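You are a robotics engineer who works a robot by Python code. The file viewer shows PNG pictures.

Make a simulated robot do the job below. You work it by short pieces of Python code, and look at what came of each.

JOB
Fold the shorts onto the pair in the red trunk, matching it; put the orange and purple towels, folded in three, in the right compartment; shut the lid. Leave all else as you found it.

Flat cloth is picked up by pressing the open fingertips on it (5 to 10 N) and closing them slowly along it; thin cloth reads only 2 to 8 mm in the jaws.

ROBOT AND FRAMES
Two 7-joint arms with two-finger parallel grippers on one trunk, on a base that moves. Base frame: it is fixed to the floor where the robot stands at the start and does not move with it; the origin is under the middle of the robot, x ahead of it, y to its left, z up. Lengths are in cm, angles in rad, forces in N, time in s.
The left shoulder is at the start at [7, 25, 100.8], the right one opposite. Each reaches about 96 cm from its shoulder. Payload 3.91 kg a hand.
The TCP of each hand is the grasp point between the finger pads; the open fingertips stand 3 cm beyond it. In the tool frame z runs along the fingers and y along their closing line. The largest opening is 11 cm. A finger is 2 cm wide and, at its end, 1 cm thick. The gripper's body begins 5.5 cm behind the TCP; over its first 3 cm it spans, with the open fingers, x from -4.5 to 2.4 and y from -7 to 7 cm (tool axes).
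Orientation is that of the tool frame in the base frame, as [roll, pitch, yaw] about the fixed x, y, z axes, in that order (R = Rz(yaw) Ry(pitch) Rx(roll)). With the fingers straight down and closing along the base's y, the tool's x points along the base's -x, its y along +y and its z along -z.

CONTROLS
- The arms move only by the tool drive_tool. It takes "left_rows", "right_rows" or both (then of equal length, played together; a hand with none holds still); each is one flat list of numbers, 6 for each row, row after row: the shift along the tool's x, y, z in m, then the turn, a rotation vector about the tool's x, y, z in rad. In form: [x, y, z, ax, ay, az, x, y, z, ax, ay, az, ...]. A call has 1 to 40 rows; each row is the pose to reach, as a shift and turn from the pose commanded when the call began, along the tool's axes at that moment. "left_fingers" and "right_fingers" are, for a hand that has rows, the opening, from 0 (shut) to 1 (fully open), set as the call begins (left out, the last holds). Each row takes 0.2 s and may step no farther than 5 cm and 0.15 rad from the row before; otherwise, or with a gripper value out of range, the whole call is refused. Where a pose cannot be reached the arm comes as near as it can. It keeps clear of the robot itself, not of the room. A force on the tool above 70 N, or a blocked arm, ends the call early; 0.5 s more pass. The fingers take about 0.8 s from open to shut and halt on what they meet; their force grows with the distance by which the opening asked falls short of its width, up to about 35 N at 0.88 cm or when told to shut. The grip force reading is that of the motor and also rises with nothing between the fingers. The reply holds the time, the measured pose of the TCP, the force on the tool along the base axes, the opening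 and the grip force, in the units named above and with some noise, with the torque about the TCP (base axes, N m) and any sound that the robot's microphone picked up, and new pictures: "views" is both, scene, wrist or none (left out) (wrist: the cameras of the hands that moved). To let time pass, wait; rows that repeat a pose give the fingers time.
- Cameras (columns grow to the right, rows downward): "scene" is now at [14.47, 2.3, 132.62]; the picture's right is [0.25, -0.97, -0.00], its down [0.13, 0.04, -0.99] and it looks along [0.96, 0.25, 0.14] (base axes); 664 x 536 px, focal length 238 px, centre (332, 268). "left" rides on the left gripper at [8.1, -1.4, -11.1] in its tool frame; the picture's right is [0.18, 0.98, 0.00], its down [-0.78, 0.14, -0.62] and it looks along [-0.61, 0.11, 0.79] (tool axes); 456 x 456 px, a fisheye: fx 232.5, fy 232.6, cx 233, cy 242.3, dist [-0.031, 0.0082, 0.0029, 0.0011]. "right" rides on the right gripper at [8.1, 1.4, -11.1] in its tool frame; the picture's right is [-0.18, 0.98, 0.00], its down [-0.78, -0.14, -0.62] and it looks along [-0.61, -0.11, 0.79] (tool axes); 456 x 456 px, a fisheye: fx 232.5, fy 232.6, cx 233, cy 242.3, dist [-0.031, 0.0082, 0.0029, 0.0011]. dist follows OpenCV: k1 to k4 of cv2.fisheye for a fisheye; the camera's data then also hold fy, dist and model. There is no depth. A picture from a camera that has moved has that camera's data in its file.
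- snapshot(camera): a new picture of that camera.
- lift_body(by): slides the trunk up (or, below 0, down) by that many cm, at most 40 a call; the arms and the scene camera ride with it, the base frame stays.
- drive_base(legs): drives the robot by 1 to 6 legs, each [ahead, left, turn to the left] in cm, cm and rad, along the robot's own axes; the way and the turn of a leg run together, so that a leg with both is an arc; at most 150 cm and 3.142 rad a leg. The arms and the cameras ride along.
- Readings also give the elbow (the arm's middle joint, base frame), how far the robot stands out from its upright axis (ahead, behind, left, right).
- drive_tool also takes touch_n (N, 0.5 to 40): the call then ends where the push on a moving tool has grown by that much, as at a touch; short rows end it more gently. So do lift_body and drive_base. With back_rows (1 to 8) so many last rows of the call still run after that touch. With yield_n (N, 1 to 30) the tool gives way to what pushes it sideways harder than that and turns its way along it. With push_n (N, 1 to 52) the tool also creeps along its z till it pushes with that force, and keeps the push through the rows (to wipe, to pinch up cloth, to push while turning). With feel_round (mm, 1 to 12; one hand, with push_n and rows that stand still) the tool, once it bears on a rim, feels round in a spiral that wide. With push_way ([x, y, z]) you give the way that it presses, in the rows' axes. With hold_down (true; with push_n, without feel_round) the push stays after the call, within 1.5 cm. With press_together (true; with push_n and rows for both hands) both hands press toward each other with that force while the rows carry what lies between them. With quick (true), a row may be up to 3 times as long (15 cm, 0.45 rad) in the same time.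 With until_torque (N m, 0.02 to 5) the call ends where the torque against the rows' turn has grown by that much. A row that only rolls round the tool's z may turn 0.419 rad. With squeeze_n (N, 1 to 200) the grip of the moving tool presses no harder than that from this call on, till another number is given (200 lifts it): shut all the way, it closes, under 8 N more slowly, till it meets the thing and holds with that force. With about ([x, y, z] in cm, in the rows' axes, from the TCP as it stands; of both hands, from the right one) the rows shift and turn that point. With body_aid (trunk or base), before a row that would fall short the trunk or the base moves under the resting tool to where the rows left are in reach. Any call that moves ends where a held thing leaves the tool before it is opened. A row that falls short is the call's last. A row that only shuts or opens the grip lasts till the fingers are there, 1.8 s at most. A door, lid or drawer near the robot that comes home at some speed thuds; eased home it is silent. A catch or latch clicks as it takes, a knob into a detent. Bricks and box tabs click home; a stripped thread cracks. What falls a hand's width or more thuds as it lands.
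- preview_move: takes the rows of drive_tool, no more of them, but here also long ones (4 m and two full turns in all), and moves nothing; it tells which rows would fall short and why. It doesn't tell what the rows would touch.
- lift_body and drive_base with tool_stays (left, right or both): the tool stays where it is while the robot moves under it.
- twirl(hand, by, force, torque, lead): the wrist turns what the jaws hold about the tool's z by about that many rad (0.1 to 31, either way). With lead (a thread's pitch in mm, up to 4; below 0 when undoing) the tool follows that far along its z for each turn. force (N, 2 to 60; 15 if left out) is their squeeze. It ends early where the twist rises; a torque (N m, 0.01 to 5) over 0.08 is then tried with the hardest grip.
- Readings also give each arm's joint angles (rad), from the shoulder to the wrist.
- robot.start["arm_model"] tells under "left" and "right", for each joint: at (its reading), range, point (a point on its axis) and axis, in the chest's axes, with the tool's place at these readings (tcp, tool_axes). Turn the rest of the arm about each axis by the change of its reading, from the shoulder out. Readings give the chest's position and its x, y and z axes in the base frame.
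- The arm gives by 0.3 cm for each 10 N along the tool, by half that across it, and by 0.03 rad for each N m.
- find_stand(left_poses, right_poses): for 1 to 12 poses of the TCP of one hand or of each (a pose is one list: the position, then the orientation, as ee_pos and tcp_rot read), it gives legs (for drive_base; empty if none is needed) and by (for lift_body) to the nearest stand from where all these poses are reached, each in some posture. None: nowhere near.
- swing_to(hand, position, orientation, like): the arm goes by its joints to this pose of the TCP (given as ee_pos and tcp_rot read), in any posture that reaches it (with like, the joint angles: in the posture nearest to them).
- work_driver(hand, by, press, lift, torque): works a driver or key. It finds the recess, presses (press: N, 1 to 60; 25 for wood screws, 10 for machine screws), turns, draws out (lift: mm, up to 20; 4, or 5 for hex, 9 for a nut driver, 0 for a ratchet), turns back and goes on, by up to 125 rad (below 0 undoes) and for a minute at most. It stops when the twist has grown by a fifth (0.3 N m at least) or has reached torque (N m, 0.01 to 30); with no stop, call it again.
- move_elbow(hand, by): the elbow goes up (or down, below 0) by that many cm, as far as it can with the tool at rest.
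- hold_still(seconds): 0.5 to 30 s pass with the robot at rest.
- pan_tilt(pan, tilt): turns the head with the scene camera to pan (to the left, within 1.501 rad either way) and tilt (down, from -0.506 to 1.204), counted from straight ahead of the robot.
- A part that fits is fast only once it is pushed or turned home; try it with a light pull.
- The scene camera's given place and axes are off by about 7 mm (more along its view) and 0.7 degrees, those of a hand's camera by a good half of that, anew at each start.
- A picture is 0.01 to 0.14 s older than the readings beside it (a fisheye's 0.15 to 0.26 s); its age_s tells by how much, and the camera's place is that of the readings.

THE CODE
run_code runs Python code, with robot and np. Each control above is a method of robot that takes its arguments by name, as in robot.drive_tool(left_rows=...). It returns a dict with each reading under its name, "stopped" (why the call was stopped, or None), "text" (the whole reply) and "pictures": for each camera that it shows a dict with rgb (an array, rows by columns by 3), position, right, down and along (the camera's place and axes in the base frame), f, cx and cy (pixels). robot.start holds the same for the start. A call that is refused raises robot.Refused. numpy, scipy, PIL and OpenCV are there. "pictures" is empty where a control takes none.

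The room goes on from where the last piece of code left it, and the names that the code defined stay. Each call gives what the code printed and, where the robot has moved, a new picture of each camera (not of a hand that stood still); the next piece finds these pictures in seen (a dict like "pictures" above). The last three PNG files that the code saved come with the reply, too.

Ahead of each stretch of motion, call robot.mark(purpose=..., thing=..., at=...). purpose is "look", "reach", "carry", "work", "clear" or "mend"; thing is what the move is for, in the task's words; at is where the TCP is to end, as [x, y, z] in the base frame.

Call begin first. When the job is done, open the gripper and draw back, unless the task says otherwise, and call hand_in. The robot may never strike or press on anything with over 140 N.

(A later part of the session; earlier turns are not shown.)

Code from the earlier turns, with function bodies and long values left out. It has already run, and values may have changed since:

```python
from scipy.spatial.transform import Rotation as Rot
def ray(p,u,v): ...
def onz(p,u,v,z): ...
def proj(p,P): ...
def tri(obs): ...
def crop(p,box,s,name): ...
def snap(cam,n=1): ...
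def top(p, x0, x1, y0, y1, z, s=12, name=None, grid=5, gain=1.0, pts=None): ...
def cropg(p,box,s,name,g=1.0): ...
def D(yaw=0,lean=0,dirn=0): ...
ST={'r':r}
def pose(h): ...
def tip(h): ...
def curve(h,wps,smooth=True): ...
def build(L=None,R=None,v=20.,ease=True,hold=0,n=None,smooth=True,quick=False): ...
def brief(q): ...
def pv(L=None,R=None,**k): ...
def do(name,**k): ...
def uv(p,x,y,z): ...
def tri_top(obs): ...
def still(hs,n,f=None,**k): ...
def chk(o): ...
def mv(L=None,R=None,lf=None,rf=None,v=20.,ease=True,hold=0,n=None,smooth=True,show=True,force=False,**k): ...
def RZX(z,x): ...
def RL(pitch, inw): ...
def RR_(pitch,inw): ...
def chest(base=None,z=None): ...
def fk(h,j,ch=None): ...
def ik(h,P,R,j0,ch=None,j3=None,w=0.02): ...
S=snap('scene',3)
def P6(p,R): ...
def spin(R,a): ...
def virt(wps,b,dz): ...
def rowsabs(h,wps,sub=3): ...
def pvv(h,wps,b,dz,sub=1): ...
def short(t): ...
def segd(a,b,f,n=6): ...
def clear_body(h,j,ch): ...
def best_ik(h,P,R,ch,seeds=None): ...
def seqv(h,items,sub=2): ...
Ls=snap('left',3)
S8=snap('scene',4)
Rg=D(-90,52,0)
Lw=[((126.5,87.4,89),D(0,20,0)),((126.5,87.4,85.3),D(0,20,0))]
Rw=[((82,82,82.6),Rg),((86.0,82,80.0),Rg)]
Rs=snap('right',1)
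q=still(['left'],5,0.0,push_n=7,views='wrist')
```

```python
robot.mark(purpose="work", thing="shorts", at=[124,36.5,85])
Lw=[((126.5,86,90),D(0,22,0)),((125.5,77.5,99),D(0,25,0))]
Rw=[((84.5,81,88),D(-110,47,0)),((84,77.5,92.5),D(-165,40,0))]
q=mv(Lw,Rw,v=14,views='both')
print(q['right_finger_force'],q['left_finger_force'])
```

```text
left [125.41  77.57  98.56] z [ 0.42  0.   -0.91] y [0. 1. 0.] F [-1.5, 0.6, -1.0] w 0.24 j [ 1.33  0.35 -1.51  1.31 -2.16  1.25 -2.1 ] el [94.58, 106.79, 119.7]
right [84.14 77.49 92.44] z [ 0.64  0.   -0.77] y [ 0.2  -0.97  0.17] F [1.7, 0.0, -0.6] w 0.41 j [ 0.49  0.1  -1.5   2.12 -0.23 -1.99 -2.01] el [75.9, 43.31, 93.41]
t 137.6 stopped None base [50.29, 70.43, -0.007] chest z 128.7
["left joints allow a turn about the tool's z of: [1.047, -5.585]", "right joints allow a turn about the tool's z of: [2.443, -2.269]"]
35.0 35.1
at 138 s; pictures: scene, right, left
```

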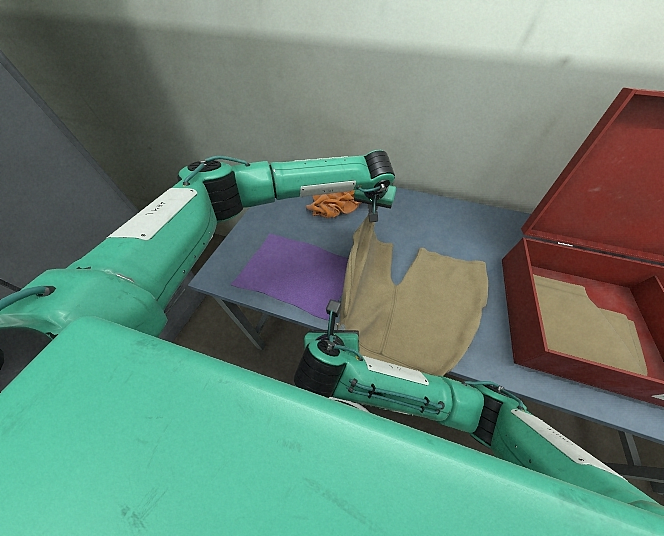

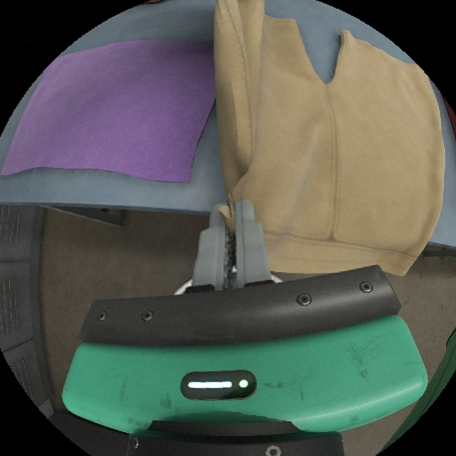

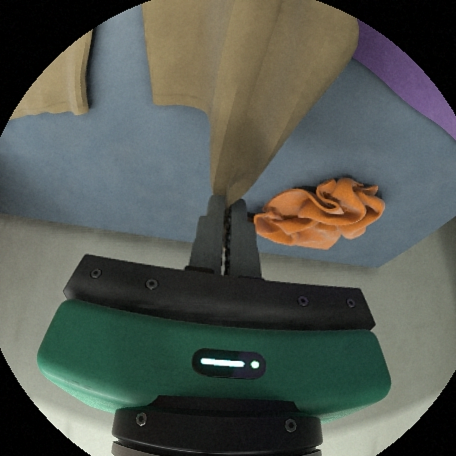

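```python
q=do('drive_base',legs=[[0,-24,0]])
Lw=[((124.5,45,95),D(0,25,-5)),((123.3,39.5,88.5),D(0,24,-5))]
Rw=[((83.8,50.5,89.5),D(-215,43,0)),((83,48.5,86),D(-250,48,0))]
q=mv(Lw,Rw,v=12,views='both')
S=snap('scene',3);top(S,75,145,20,90,81,s=13,name='a.png',gain=1.4)
Ls=snap('left',2);top(Ls,105,140,22,68,81,s=20,name='b.png',gain=1.4)
```

```text
left [125.26  53.77  98.54] z [ 0.42  0.   -0.91] y [0. 1. 0.] F [-1.4, 0.7, -1.2] w 0.24 j [ 1.33  0.35 -1.51  1.31 -2.16  1.25 -2.1 ] el [94.52, 83.02, 119.69]
right [83.99 53.74 92.46] z [ 0.64  0.   -0.77] y [ 0.2  -0.97  0.17] F [1.4, 0.0, -0.3] w 0.41 j [ 0.49  0.1  -1.5   2.12 -0.22 -1.99 -2.01] el [75.69, 19.52, 93.39]
t 140.2 stopped None base [50.09, 46.6, -0.008] chest z 128.72
left [123.34  39.51  88.52] z [ 0.4  -0.04 -0.91] y [ 0.01  1.   -0.04] F [-0.4, 1.0, -0.5] w 0.24 j [ 1.21  0.01 -1.58  0.98 -2.24  1.12 -2.01] el [94.61, 69.71, 114.49]
right [83.02 48.47 86.01] z [ 0.74  0.   -0.67] y [-0.63 -0.34 -0.7 ] F [0.5, 0.0, 0.0] w 0.41 j [ 0.01  0.23 -1.25  2.1  -0.7  -1.57 -0.77] el [58.02, 14.18, 89.4]
t 145.5 stopped None base [50.09, 46.61, -0.008] chest z 128.72
["left joints allow a turn about the tool's z of: [1.047, -5.236]", "right joints allow a turn about the tool's z of: [2.443, -3.84]"]
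at 146 s; pictures: scene, right, left, a.png, b.png
```

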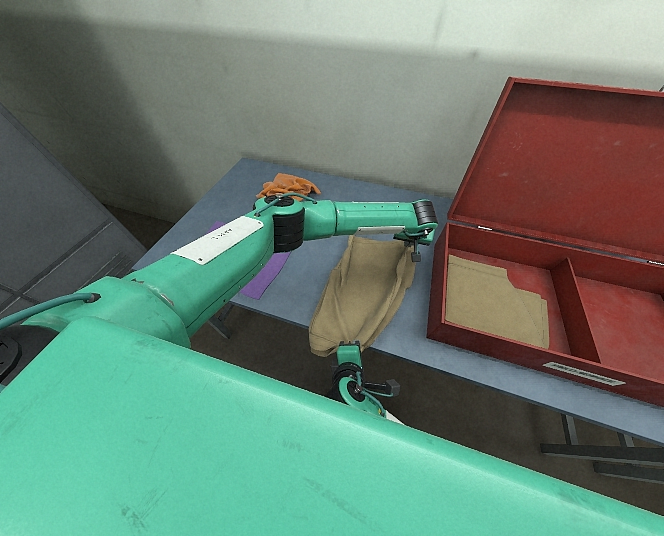

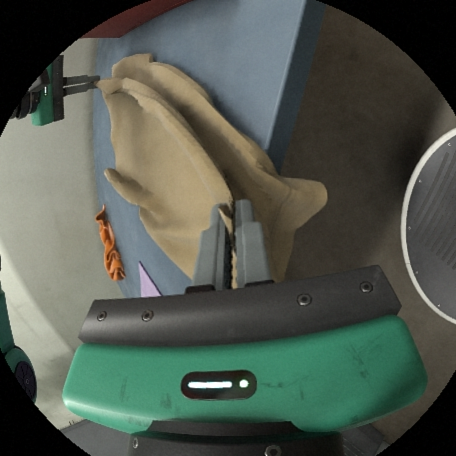

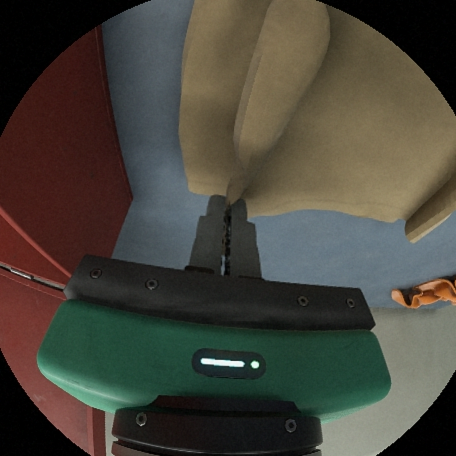

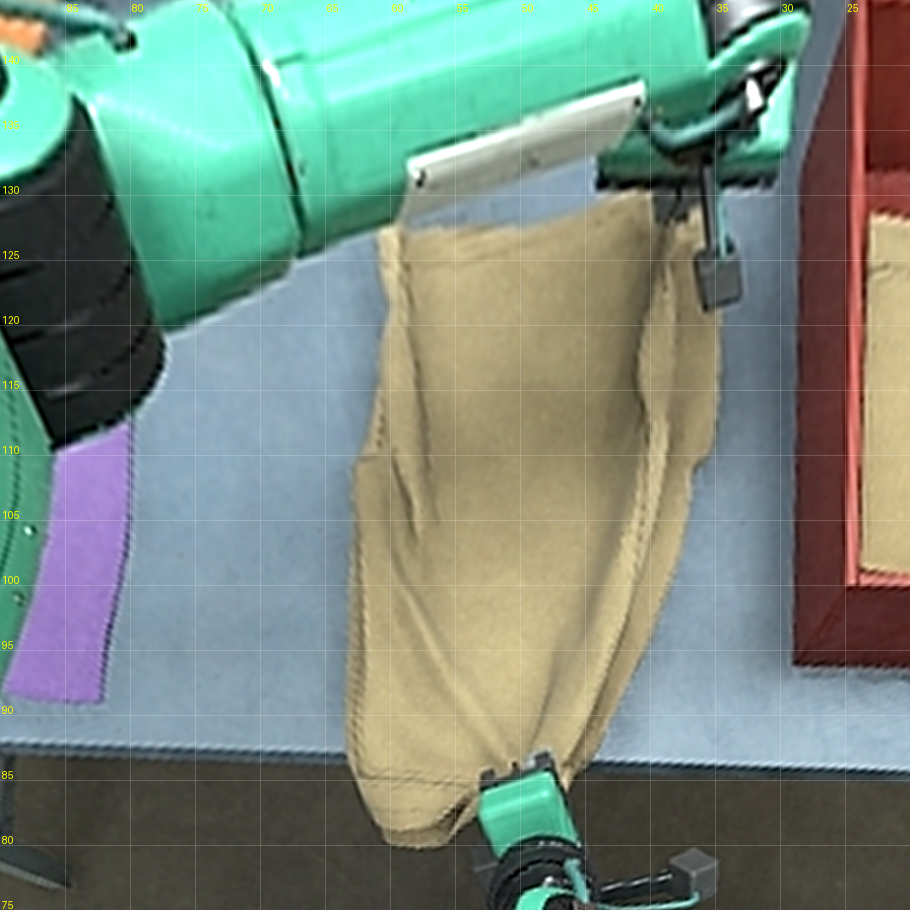

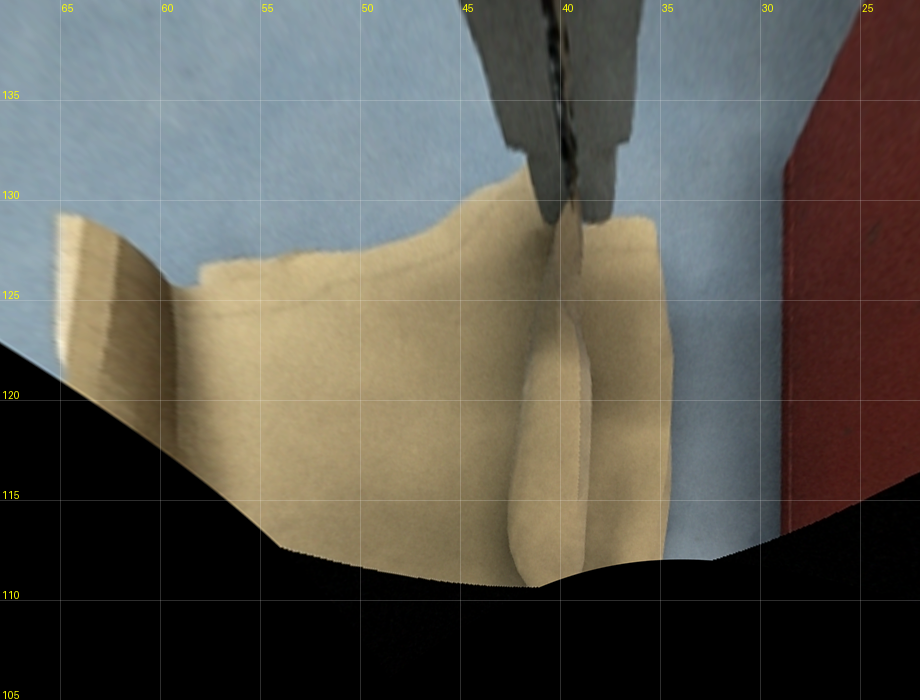

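```python
Lw=[((123.8,37.5,86.5),D(0,25,-18)),((124.2,36.2,84.9),D(0,25,-25))]
Rw=[((82.8,47.2,85),D(-260,51,0)),((82.6,46.3,83.6),D(-268,54,0))]
q=mv(Lw,Rw,v=6,views='both')
S=snap('scene',3);top(S,75,145,20,90,81,s=13,name='a.png',gain=1.4)
Rs=snap('right',2);cropg(Rs,(60,20,360,320),3,'b.png',1.5)
```

```text
left [124.13  36.21  84.99] z [ 0.39 -0.18 -0.91] y [ 0.03  0.98 -0.18] F [-2.9, 2.1, 0.4] w 0.24 j [ 1.14 -0.06 -1.54  0.81 -2.17  0.94 -2.11] el [93.41, 66.91, 112.2]
right [82.67 46.3  83.58] z [ 0.81 -0.   -0.59] y [-0.59 -0.04 -0.81] F [2.5, -0.8, 0.2] w 0.44 j [-0.08  0.29 -1.21  2.06 -0.86 -1.41 -0.4 ] el [54.41, 11.9, 89.9]
t 148.6 stopped None base [50.09, 46.61, -0.008] chest z 128.7
["left joints allow a turn about the tool's z of: [0.873, -5.411]", "right joints allow a turn about the tool's z of: [2.793, -4.014]"]
at 149 s; pictures: scene, right, left, a.png, b.png
```

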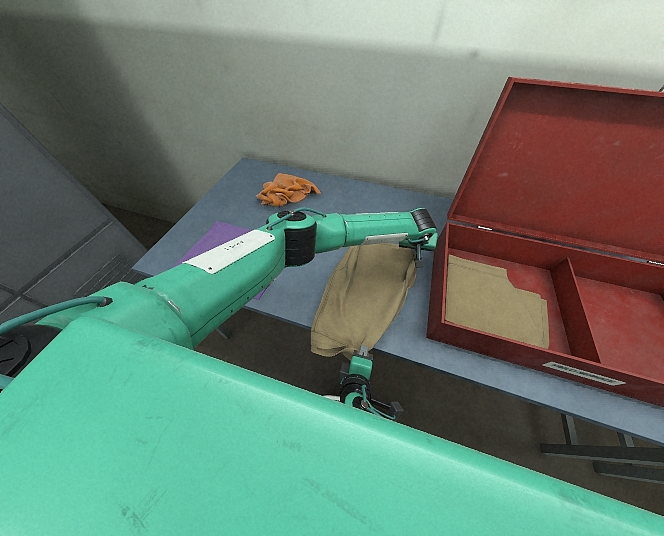

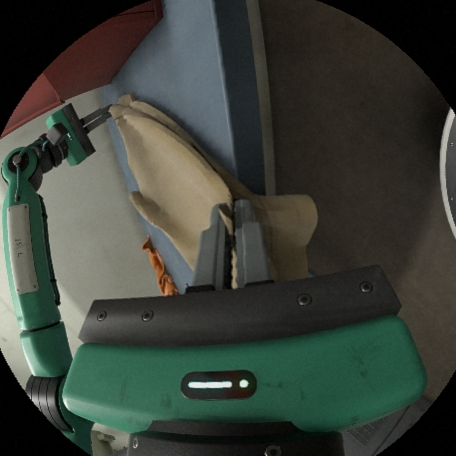

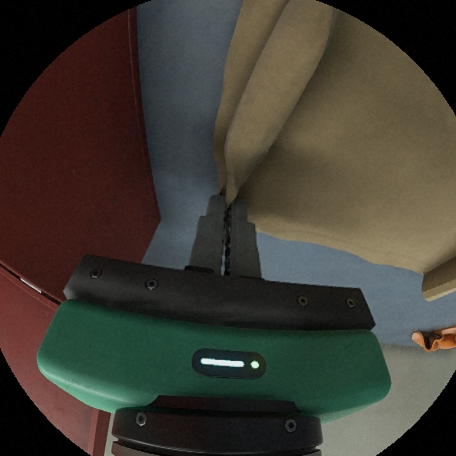

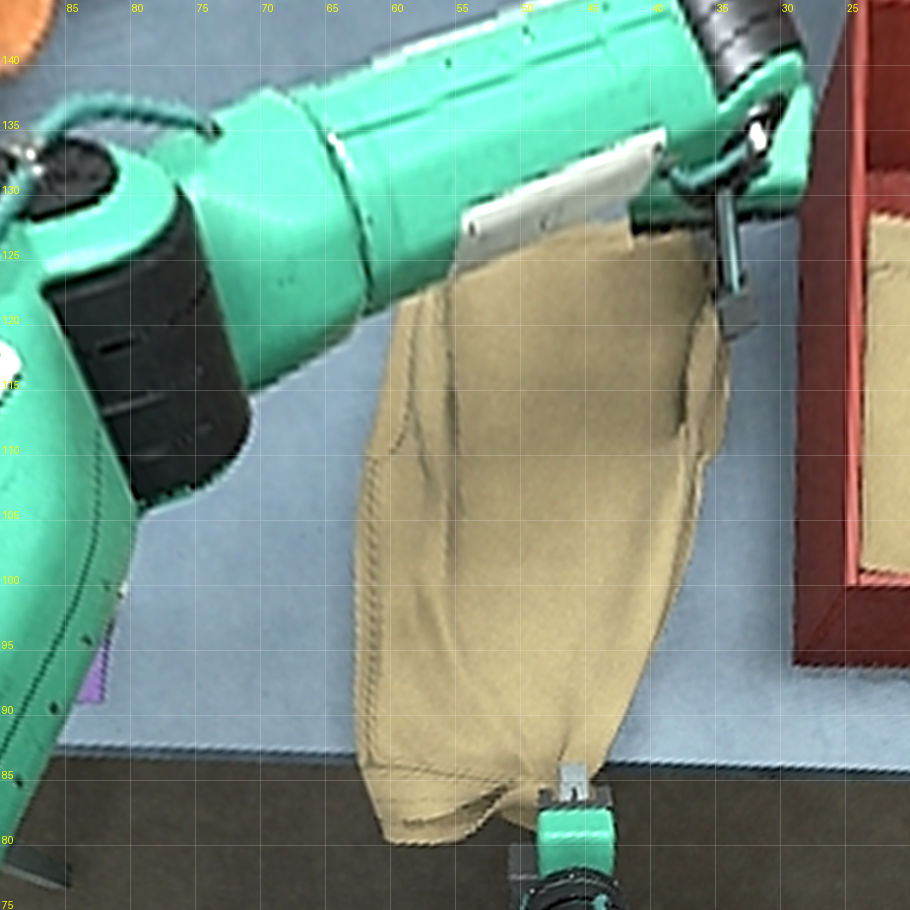

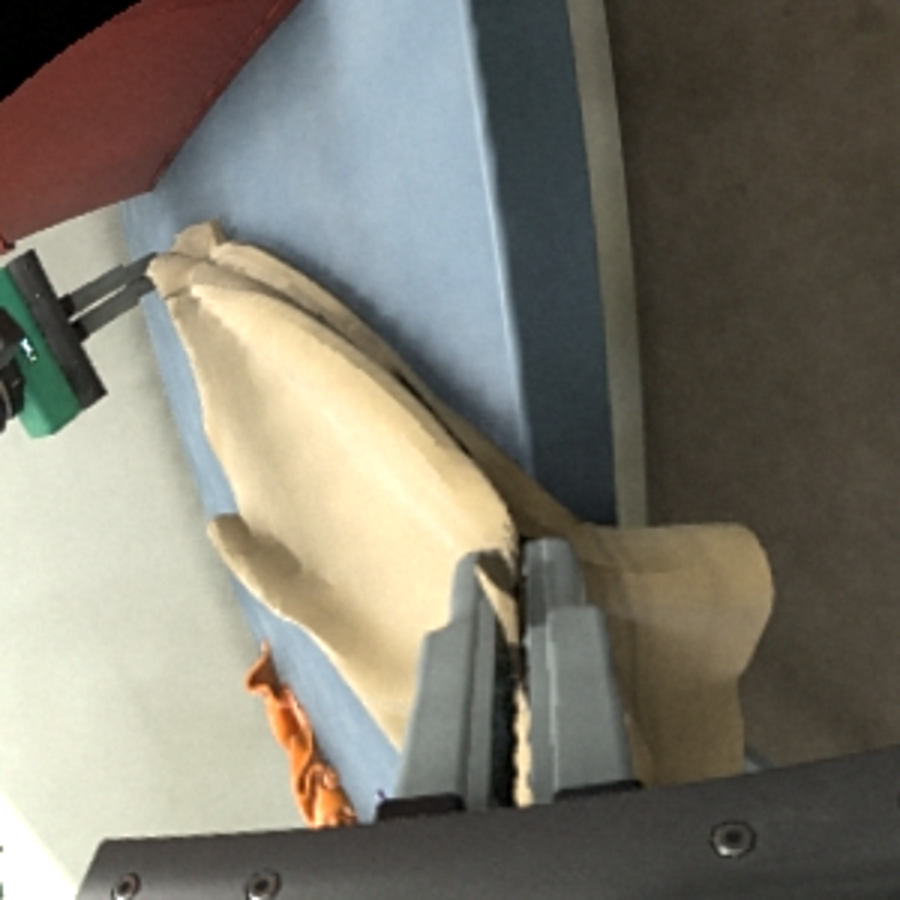

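```python
robot.mark(purpose="clear", thing="shorts", at=[100,66,100])
pl,Rl=pose('left');pr,Rr=pose('right')
Lw=[(pl+[0,0,0.3],Rl),((123,37.5,90),D(0,25,-20)),((112,55,103),D(30,25,-10)),((96,66,104),D(70,25,0))]
Rw=[(pr+[0,0,0.2],Rr),((79,46,85.5),Rr),((78,46,86),Rr),((78,46,86),Rr)]
q=mv([Lw[0]],[Rw[0]],lf=0.25,rf=0.35,n=2,ease=False,show=False)
q=mv(Lw[1:],Rw[1:],v=18,views='both')
S=snap('scene',3);top(S,72,142,20,90,81,s=13,name='a.png',gain=1.4)
Rs=snap('right',2);cropg(Rs,(60,20,360,320),3,'b.png',1.5)
```

```text
left [ 95.95  65.88 104.  ] z [ 0.42  0.   -0.91] y [-0.85  0.34 -0.4 ] F [0.3, 0.7, -0.2] w 2.75 j [ 1.05  0.91 -1.26  2.4  -2.29  1.65 -0.55] el [80.41, 101.8, 116.31]
right [78.03 46.05 85.98] z [ 0.81 -0.   -0.59] y [-0.59 -0.04 -0.81] F [-0.4, -0.1, 0.1] w 3.84 j [-0.16  0.3  -1.26  2.15 -0.95 -1.47 -0.42] el [51.31, 11.38, 90.3]
t 155.1 stopped None base [50.09, 46.61, -0.008] chest z 128.62
["left joints allow a turn about the tool's z of: [2.618, -4.014]", "right joints allow a turn about the tool's z of: [3.142, -3.142]"]
at 155 s; pictures: scene, right, left, a.png, b.png
```

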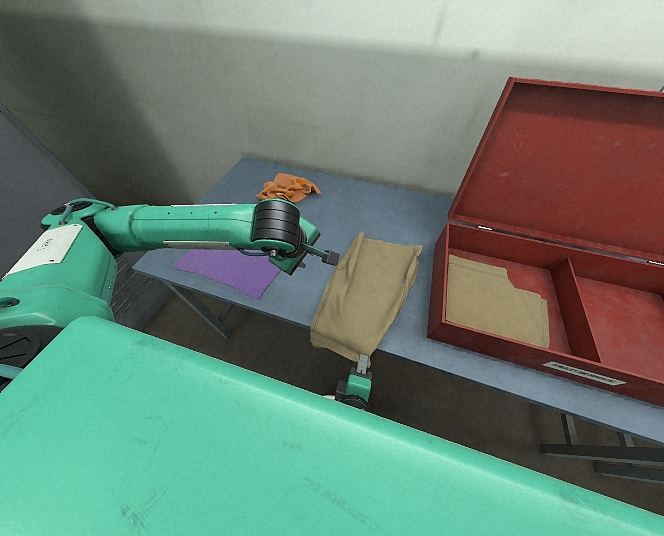

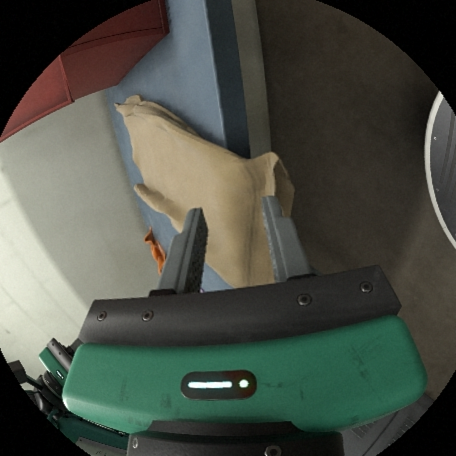

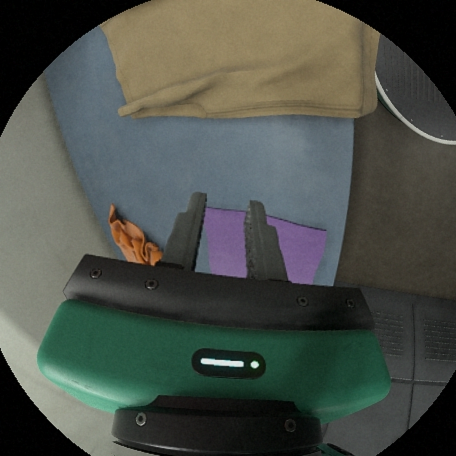

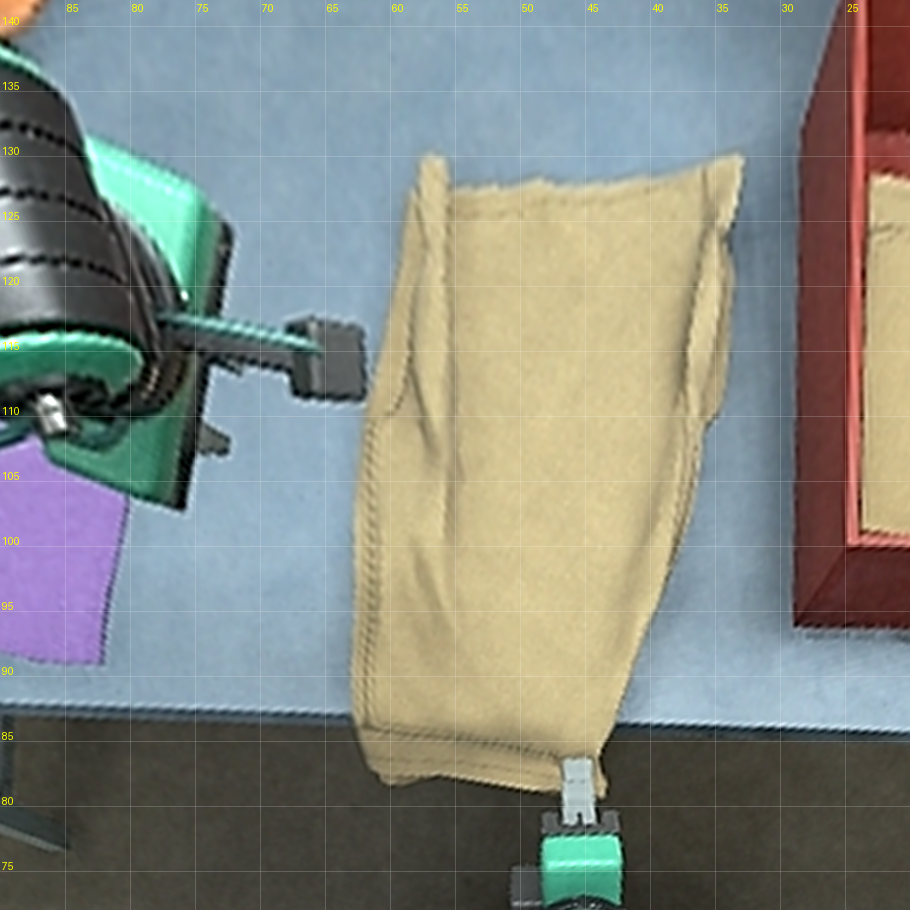

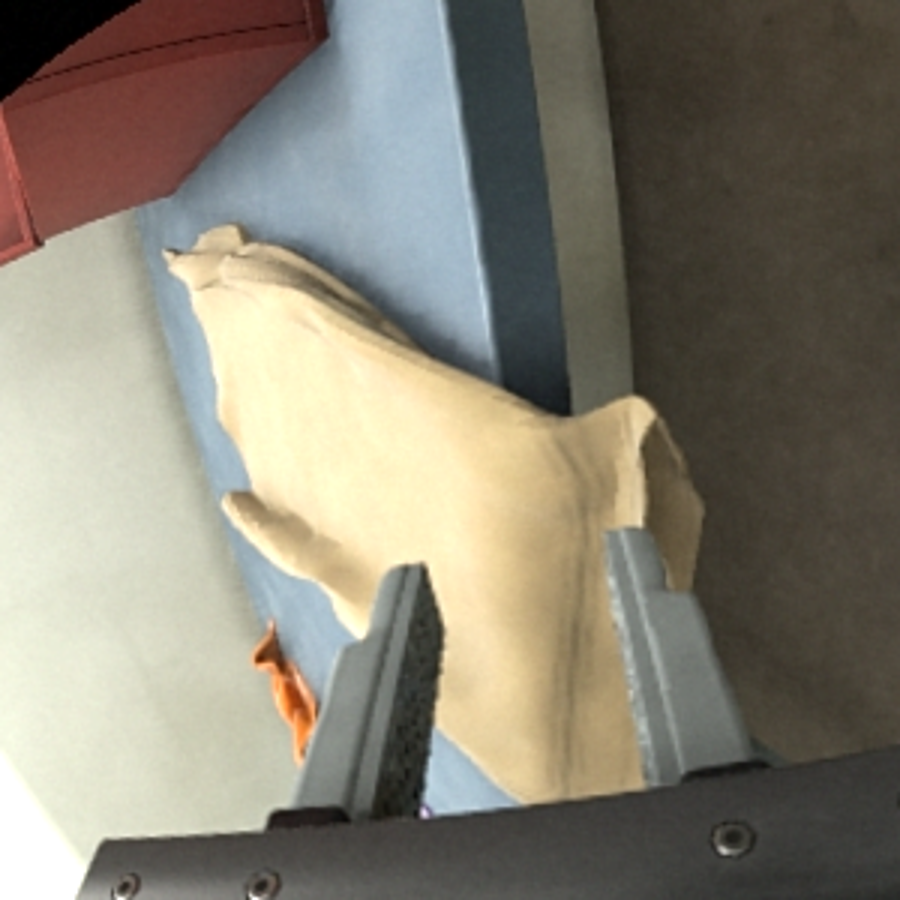

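```python
Ls=snap('left',3)
cropg(Ls,(320,0,410,130),7,'a.png',1.5)
cropg(Rs,(220,120,320,290),6,'b.png',1.5)
print('corner B',tri([(Rs,60+642/3,20+398/3),(S,*uv(S,80.8,43.5,81))]))
for a,b in [(700,500),(690,590),(652,430)]: print([onz(Rs,60+a/3,20+b/3,z) for z in (75,76,77,78)])
for a,b in [(492,380),(470,150),(445,20)]: print('table edge',onz(Rs,60+a/3,20+b/3,80.3))
print('centre corner',[onz(Ls,377,110,z) for z in (76,77,78,79)],[onz(S,*uv(S,82,61,81),z) for z in (76,77,78,79)])
ch=chest()
for sd_ in ([-0.16,0.3,-1.26,2.15,-0.95,-1.47,-0.42],[0.5,0.8,-1.3,2.2,-1.5,-0.8,0.2],[0.8,0.9,-1.3,2.3,1.0,-1,-2.5]):
    print(ik('left',np.array([79,60.5,84.]),D(270,54,0),sd_,ch))
```

```text
corner B (array([81.27, 43.36, 79.2 ]), [0.0033334047326308096, 0.00333340473261292])
[array([83.07, 48.37, 75.  ]), array([82.19, 47.75, 76.  ]), array([81.3 , 47.14, 77.  ]), array([80.42, 46.52, 78.  ])]
[array([83.61, 52.29, 75.  ]), array([82.7 , 51.43, 76.  ]), array([81.79, 50.58, 77.  ]), array([80.87, 49.73, 78.  ])]
[array([85.23, 46.27, 75.  ]), array([84.22, 45.78, 76.  ]), array([83.21, 45.29, 77.  ]), array([82.2, 44.8, 78. ])]
table edge [86.66 43.31 80.3 ]
table edge [85.77 36.01 80.3 ]
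table edge [85.88 31.75 80.3 ]
centre corner [array([84.5 , 61.44, 76.  ]), array([84.65, 61.34, 77.  ]), array([84.79, 61.24, 78.  ]), array([84.94, 61.15, 79.  ])] [array([83.39, 61.88, 76.  ]), array([83.11, 61.7 , 77.  ]), array([82.83, 61.53, 78.  ]), array([82.56, 61.35, 79.  ])]
(array([-0.21,  0.68, -1.13,  2.28, -0.84, -1.31, -0.2 ]), np.float64(1.1268158019833976e-05), array([51.52, 95.47, 96.96]))
(array([ 0.02,  0.74, -1.39,  2.28, -0.79, -1.45, -0.06]), np.float64(2.18318104247523e-05), array([58.44, 97.1 , 97.76]))
(array([-0.29,  0.65, -1.04,  2.28, -0.85, -1.25, -0.26]), np.float64(0.00013176126810906396), array([48.76, 94.4 , 96.78]))
at 155 s; pictures: a.png, b.png
```

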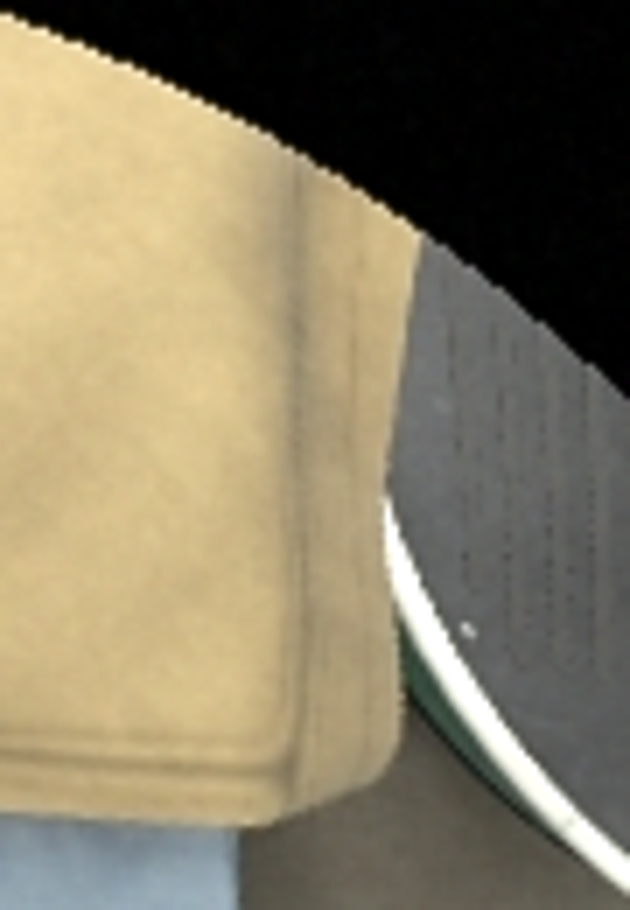

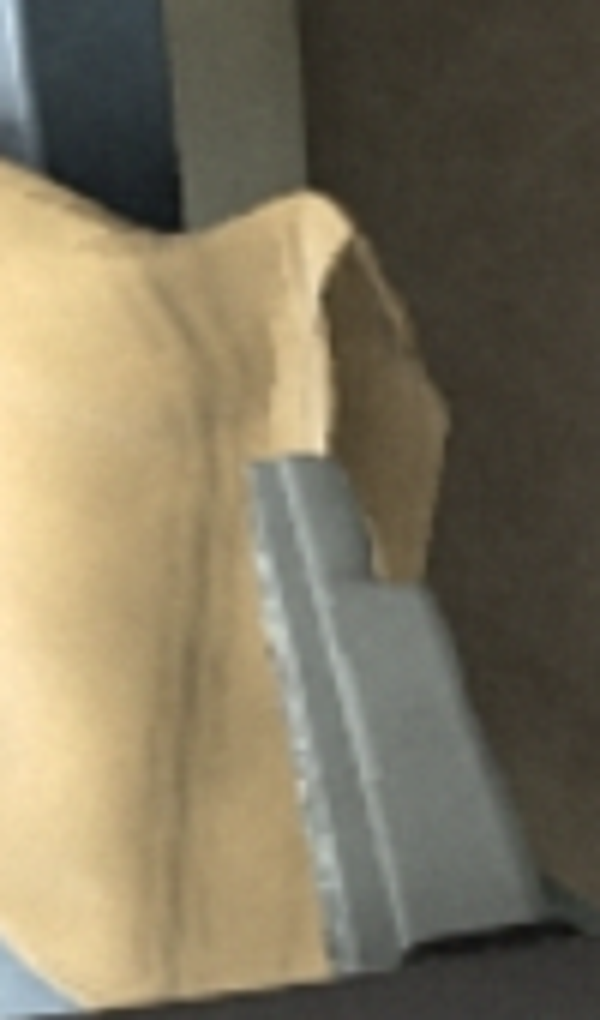

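```python
def HL(pitch,sp=12): return Rot.from_euler('y',-np.radians(pitch)).as_matrix()@D(270,sp,-90)
def HR(pitch,sp=12): return Rot.from_euler('y',-np.radians(pitch)).as_matrix()@D(90,sp,90)
b0=ST['r']['robot x, y, heading']
for b2,dz in [((58,15,0),0),((62,15,0),0),((58,15,0),10),((62,15,0),15)]:
    dx,dy=b2[0]-b0[0],b2[1]-b0[1]
    R1=[((79,46.5,80),HR(65)),((84.7,47.5,79.8),HR(65)),((84.7,47.5,86),HR(65)),((92,47.5,100),HR(50)),((103,47.5,122),HR(25)),((108,47.5,140),HR(15))]
    R2=[((108+dx,47.5+dy,140),HR(15)),((120,9,128),HR(10)),((103,9,109),HR(10)),((113,9,102),HR(0)),((123,9,87),HR(0))]
    print(b2,dz,seqv('right',[(R1,b0,0),(R2,b2,dz)],sub=3))
```

```text
(58, 15, 0) 0 every row is in reach
(62, 15, 0) 0 every row is in reach
(58, 15, 0) 10 every row is in reach
(62, 15, 0) 15 every row is in reach
at 155 s; pictures: scene
```

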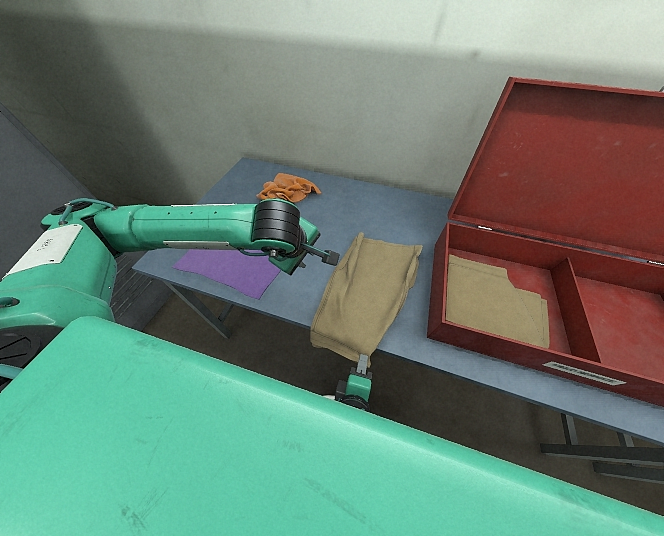

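```python
robot.mark(purpose="reach", thing="shorts (waistband)", at=[85,61,80])
Pt=np.array([80,65,92.]);Rt=HL(60)
j,e,el=ik('left',Pt,Rt,[-0.16,0.5,-1.2,2.15,-0.95,-1.4,-0.3],chest()); print(j,e,el)
q=do('swing_to',hand='left',position=Pt.tolist(),orientation=Rot.from_matrix(Rt).as_euler('xyz').tolist(),like=j.tolist())
for b2,dz in [((58,15,0),0),((62,15,0),0)]:
    dx,dy=b2[0]-b0[0],b2[1]-b0[1]
    def both(off,H):
        R1=[((79,47.5+off,80),H(65)),((84.7,47.5+off,79.8),H(65)),((84.7,47.5+off,86),H(65)),((92,47.5+off,100),H(50)),((103,47.5+off,122),H(25)),((108,47.5+off,140),H(15))]
        R2=[((108+dx,47.5+dy+off,140),H(15)),((120,9+off,128),H(10)),((103,9+off,109),H(10)),((113,9+off,102),H(0)),((123,9+off,87),H(0))]
        return virt(R1,b0,0)+virt(R2,b2,dz)
    print(robot.preview_move(left_rows=rowsabs('left',both(14,HL),3).ravel().tolist(),right_rows=rowsabs('right',both(0,HR),3).ravel().tolist())['text'])
```

```text
[-0.17  1.01 -1.12  2.5  -0.82 -1.11 -0.07] 1.7984481829369256e-05 [ 54.36 104.46 105.89]
left [80.   65.   92.05] z [ 0.85 -0.21 -0.49] y [0.5  0.   0.87] F [1.0, 1.2, -0.6] w 2.75 j [-0.16  1.01 -1.13  2.5  -0.83 -1.12 -0.06] el [54.61, 104.41, 105.99]
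right [78.02 46.02 86.03] z [ 0.81 -0.   -0.59] y [-0.59 -0.04 -0.81] F [-0.5, -0.1, 0.1] w 3.84 j [-0.16  0.3  -1.26  2.15 -0.95 -1.47 -0.42] el [51.4, 11.39, 90.4]
t 159.1 stopped None base [50.09, 46.61, -0.008] chest z 128.67
left hand would fall short: row 12, 13, 14, 15 (row 12: joint 4 at its end (1 is at the shoulder); short by 2.2 cm and 0.035 rad; another posture of the arm reaches the last pose; with body_aid the robot looks for a place from which the rows are in reach)
left hand would fall short: row 12, 13, 14, 15 (row 12: joint 4 at its end (1 is at the shoulder); short by 2.2 cm and 0.035 rad; another posture of the arm reaches the last pose; with body_aid the robot looks for a place from which the rows are in reach)
at 159 s; pictures: scene, left
```

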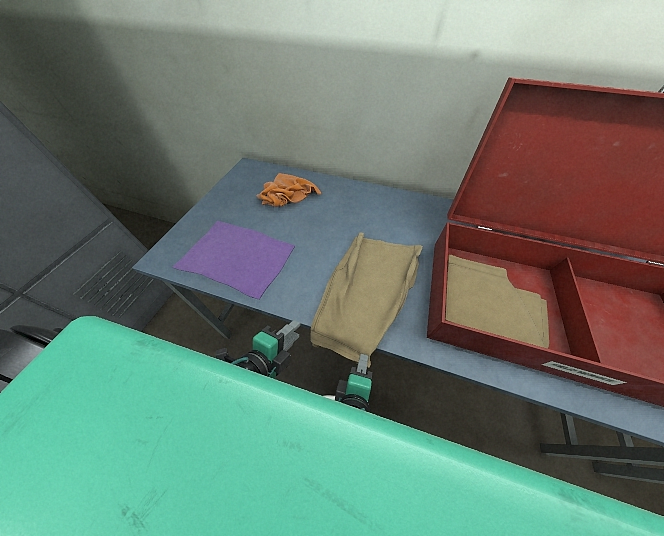

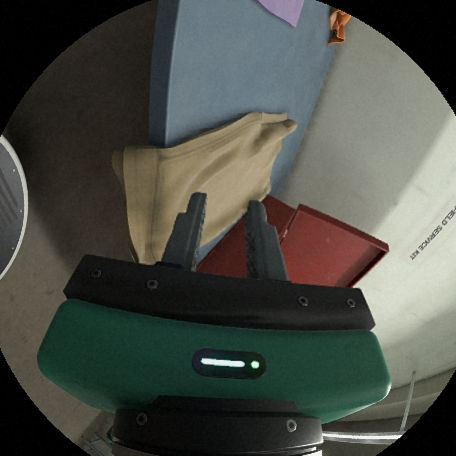

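```python
q=mv([((78,63,85),HL(64)),((78.5,62.5,80.5),HL(65))],[((77,46,83),HR(60,6)),((78.5,46,80.5),HR(65))],lf=0.9,rf=0.9,v=12,views='wrist')
Ls2=snap('left',3);Rs2=snap('right',3)
cropg(Ls2,(90,60,370,300),3,'a.png',1.6);cropg(Rs2,(90,60,370,300),3,'b.png',1.6)
```

```text
left [78.48 62.54 80.5 ] z [ 0.88 -0.21 -0.42] y [ 0.43 -0.01  0.9 ] F [0.8, 1.4, -0.9] w 9.93 j [-0.21  0.84 -1.19  2.13 -1.16 -1.    0.17] el [52.2, 100.01, 101.09]
right [78.48 45.95 80.5 ] z [ 0.89  0.21 -0.41] y [-0.42  0.   -0.91] F [-0.7, -0.1, 0.2] w 9.89 j [-0.1   0.45 -1.34  1.99 -1.12 -1.15 -0.06] el [53.6, 5.91, 92.0]
t 161.7 stopped None base [50.09, 46.6, -0.008] chest z 128.7
["left joints allow a turn about the tool's z of: [3.316, -5.76]", "right joints allow a turn about the tool's z of: [3.491, -3.84]"]
at 162 s; pictures: scene, right, left, a.png, b.png
```

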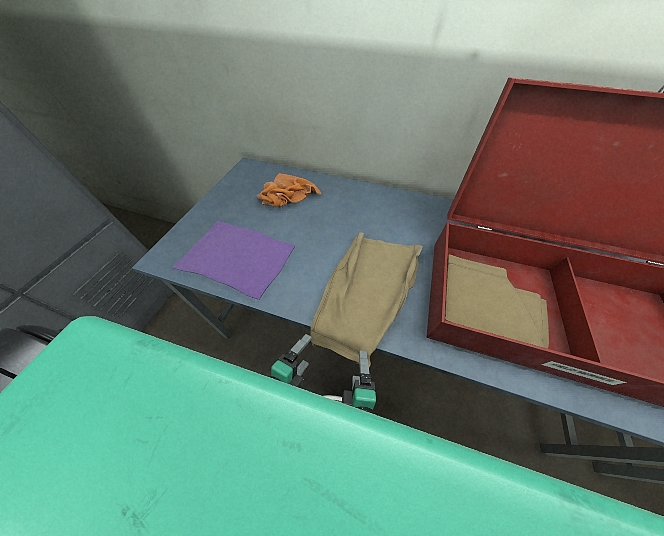

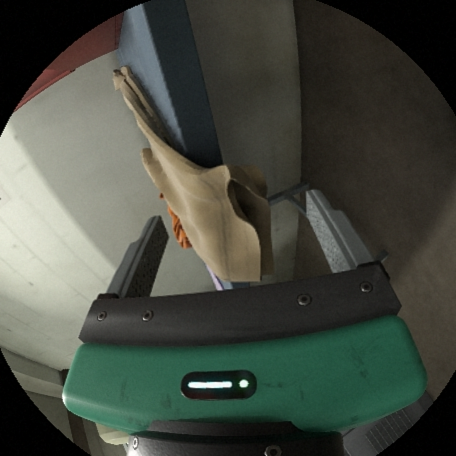

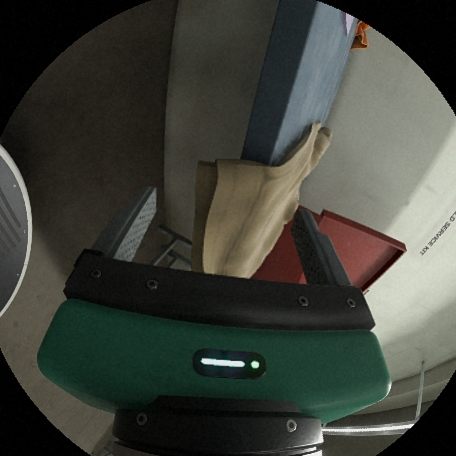

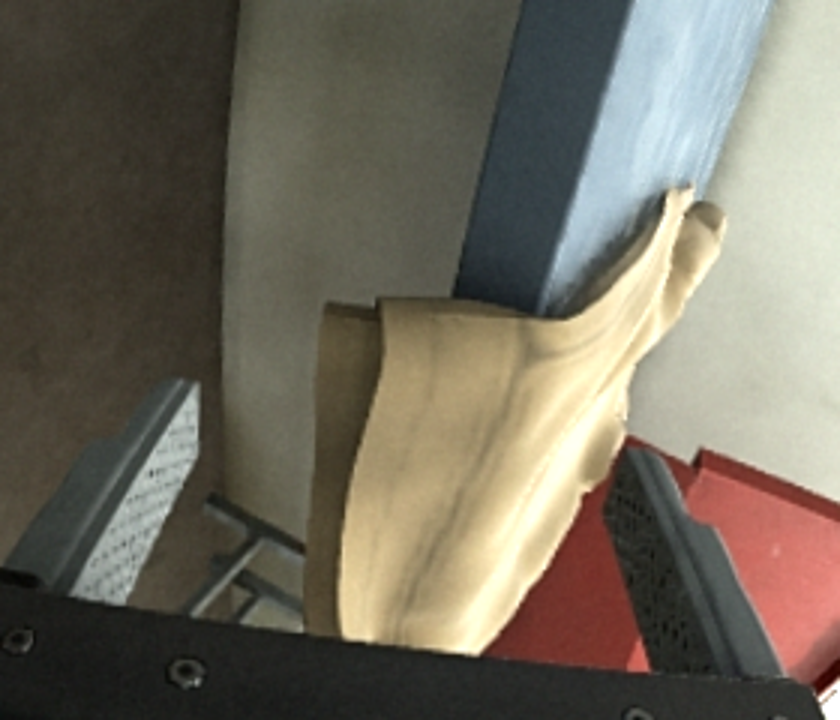

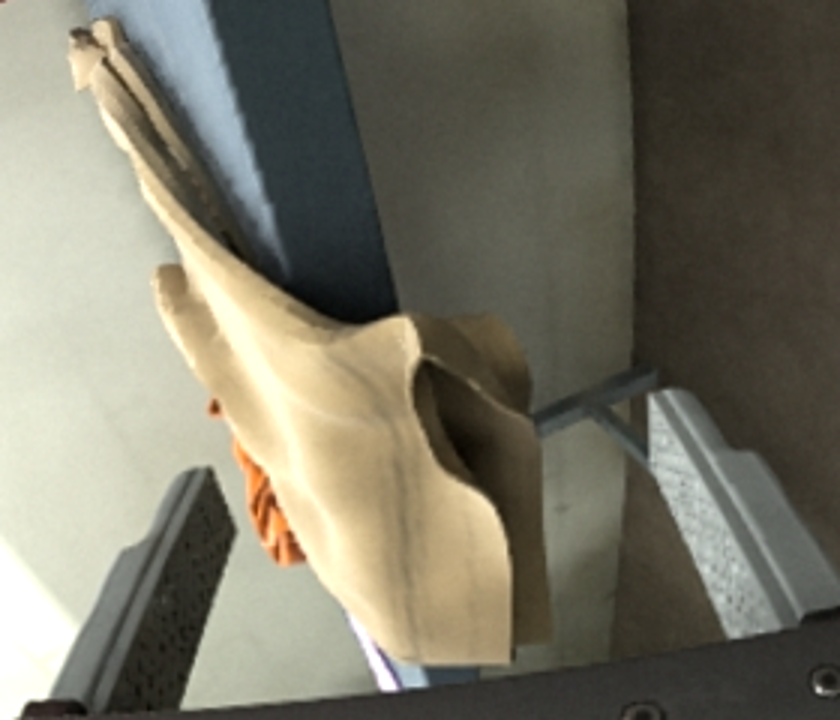

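```python
def ony(p,u,v,y):
    d=ray(p,u,v); o=np.array(p['position']); return o+d*(y-o[1])/d[1]
def onx(p,u,v,x):
    d=ray(p,u,v); o=np.array(p['position']); return o+d*(x-o[0])/d[0]
for n,(a,b) in dict(outer=(378,300),inner=(325,303),band=(530,335)).items(): print('L',n,[ony(Ls2,90+a/3,60+b/3,y) for y in (61,62,63)])
print('L table top edge',[onx(Ls2,90+a/3,60+b/3,87) for a,b in [(540,305),(628,5)]],'bottom',onx(Ls2,90+455/3,60+290/3,87))
for n,(a,b) in dict(B=(408,318),A=(500,315),A2=(530,400),B2=(538,420)).items(): print('R',n,[ony(Rs2,90+a/3,60+b/3,y) for y in (43.5,45,46.5,48)])
print('R table top edge',[onx(Rs2,90+a/3,60+b/3,86.5) for a,b in [(290,280),(210,5)]])
print('centre corner from both',tri([(Ls2,90+378/3,60+300/3),(Rs2,90+510/3,60+662/3)]),tri([(Ls2,90+325/3,60+303/3),(Rs2,90+552/3,60+642/3)]))
```

```text
L outer [array([87.81, 61.  , 73.96]), array([86.26, 62.  , 74.73]), array([84.71, 63.  , 75.51])]
L inner [array([86.49, 61.  , 72.72]), array([85.05, 62.  , 73.6 ]), array([83.62, 63.  , 74.49])]
L band [array([89.45, 61.  , 78.85]), array([87.76, 62.  , 79.21]), array([86.07, 63.  , 79.57])]
L table top edge [array([87.  , 63.51, 79.4 ]), array([87.  , 72.41, 79.35])] bottom [87.   62.89 76.82]
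R B [array([81.86, 43.5 , 78.82]), array([84.28, 45.  , 77.98]), array([86.69, 46.5 , 77.15]), array([89.11, 48.  , 76.31])]
R A [array([80.62, 43.5 , 77.29]), array([82.79, 45.  , 76.15]), array([84.96, 46.5 , 75.01]), array([87.13, 48.  , 73.88])]
R A2 [array([77.88, 43.5 , 78.37]), array([79.51, 45.  , 77.44]), array([81.14, 46.5 , 76.52]), array([82.77, 48.  , 75.59])]
R B2 [array([77.35, 43.5 , 78.56]), array([78.88, 45.  , 77.67]), array([80.4 , 46.5 , 76.78]), array([81.92, 48.  , 75.89])]
R table top edge [array([86.5 , 43.76, 80.15]), array([86.5 , 36.06, 79.95])]
centre corner from both (array([84.19, 63.47, 76.36]), [0.5259856195295793, 0.5259856195295874]) (array([83.83, 62.93, 74.63]), [0.23752199852657582, 0.2375219985265718])
at 162 s; pictures: none, as the robot has not moved
```

```python
def from_low(tp,R,w=11):
    up=R[:,1]*np.sign(R[2,1]); return np.array(tp,float)+up*w/2-3*R[:,2]
Rl,Rr=HL(78),HR(78)
Lw=[(from_low((82,62.3,72.6),Rl),Rl),(from_low((87.2,61.2,72.7),Rl),Rl)]
Rw=[(from_low((80.5,46.5,73.6),Rr),Rr),(from_low((86.2,47.7,73.5),Rr),Rr)]
q=mv(Lw,Rw,lf=1.0,rf=1.0,v=8,views='wrist',touch_n=8)
Ls2=snap('left',1);Rs2=snap('right',1)
cropg(Ls2,(90,90,370,300),3,'a.png',1.6);cropg(Rs2,(90,90,370,300),3,'b.png',1.6)
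```

```text
left [85.53 61.82 78.67] z [ 0.96 -0.21 -0.2 ] y [0.2  0.   0.98] F [0.9, 1.4, -1.2] w 11.02 j [-0.12  0.73 -1.15  1.92 -1.41 -0.95  0.37] el [54.61, 97.01, 97.92]
right [84.53 47.15 79.52] z [ 0.96  0.21 -0.2 ] y [-0.21  0.   -0.98] F [-0.4, -0.2, 0.2] w 11.02 j [ 0.    0.4  -1.33  1.8  -1.32 -1.09  0.11] el [57.31, 7.9, 91.0]
t 166.0 stopped None base [50.09, 46.61, -0.008] chest z 128.66
["left joints allow a turn about the tool's z of: [3.316, -2.618]", "right joints allow a turn about the tool's z of: [2.793, -3.665]"]
at 166 s; pictures: scene, right, left, a.png, b.png
```

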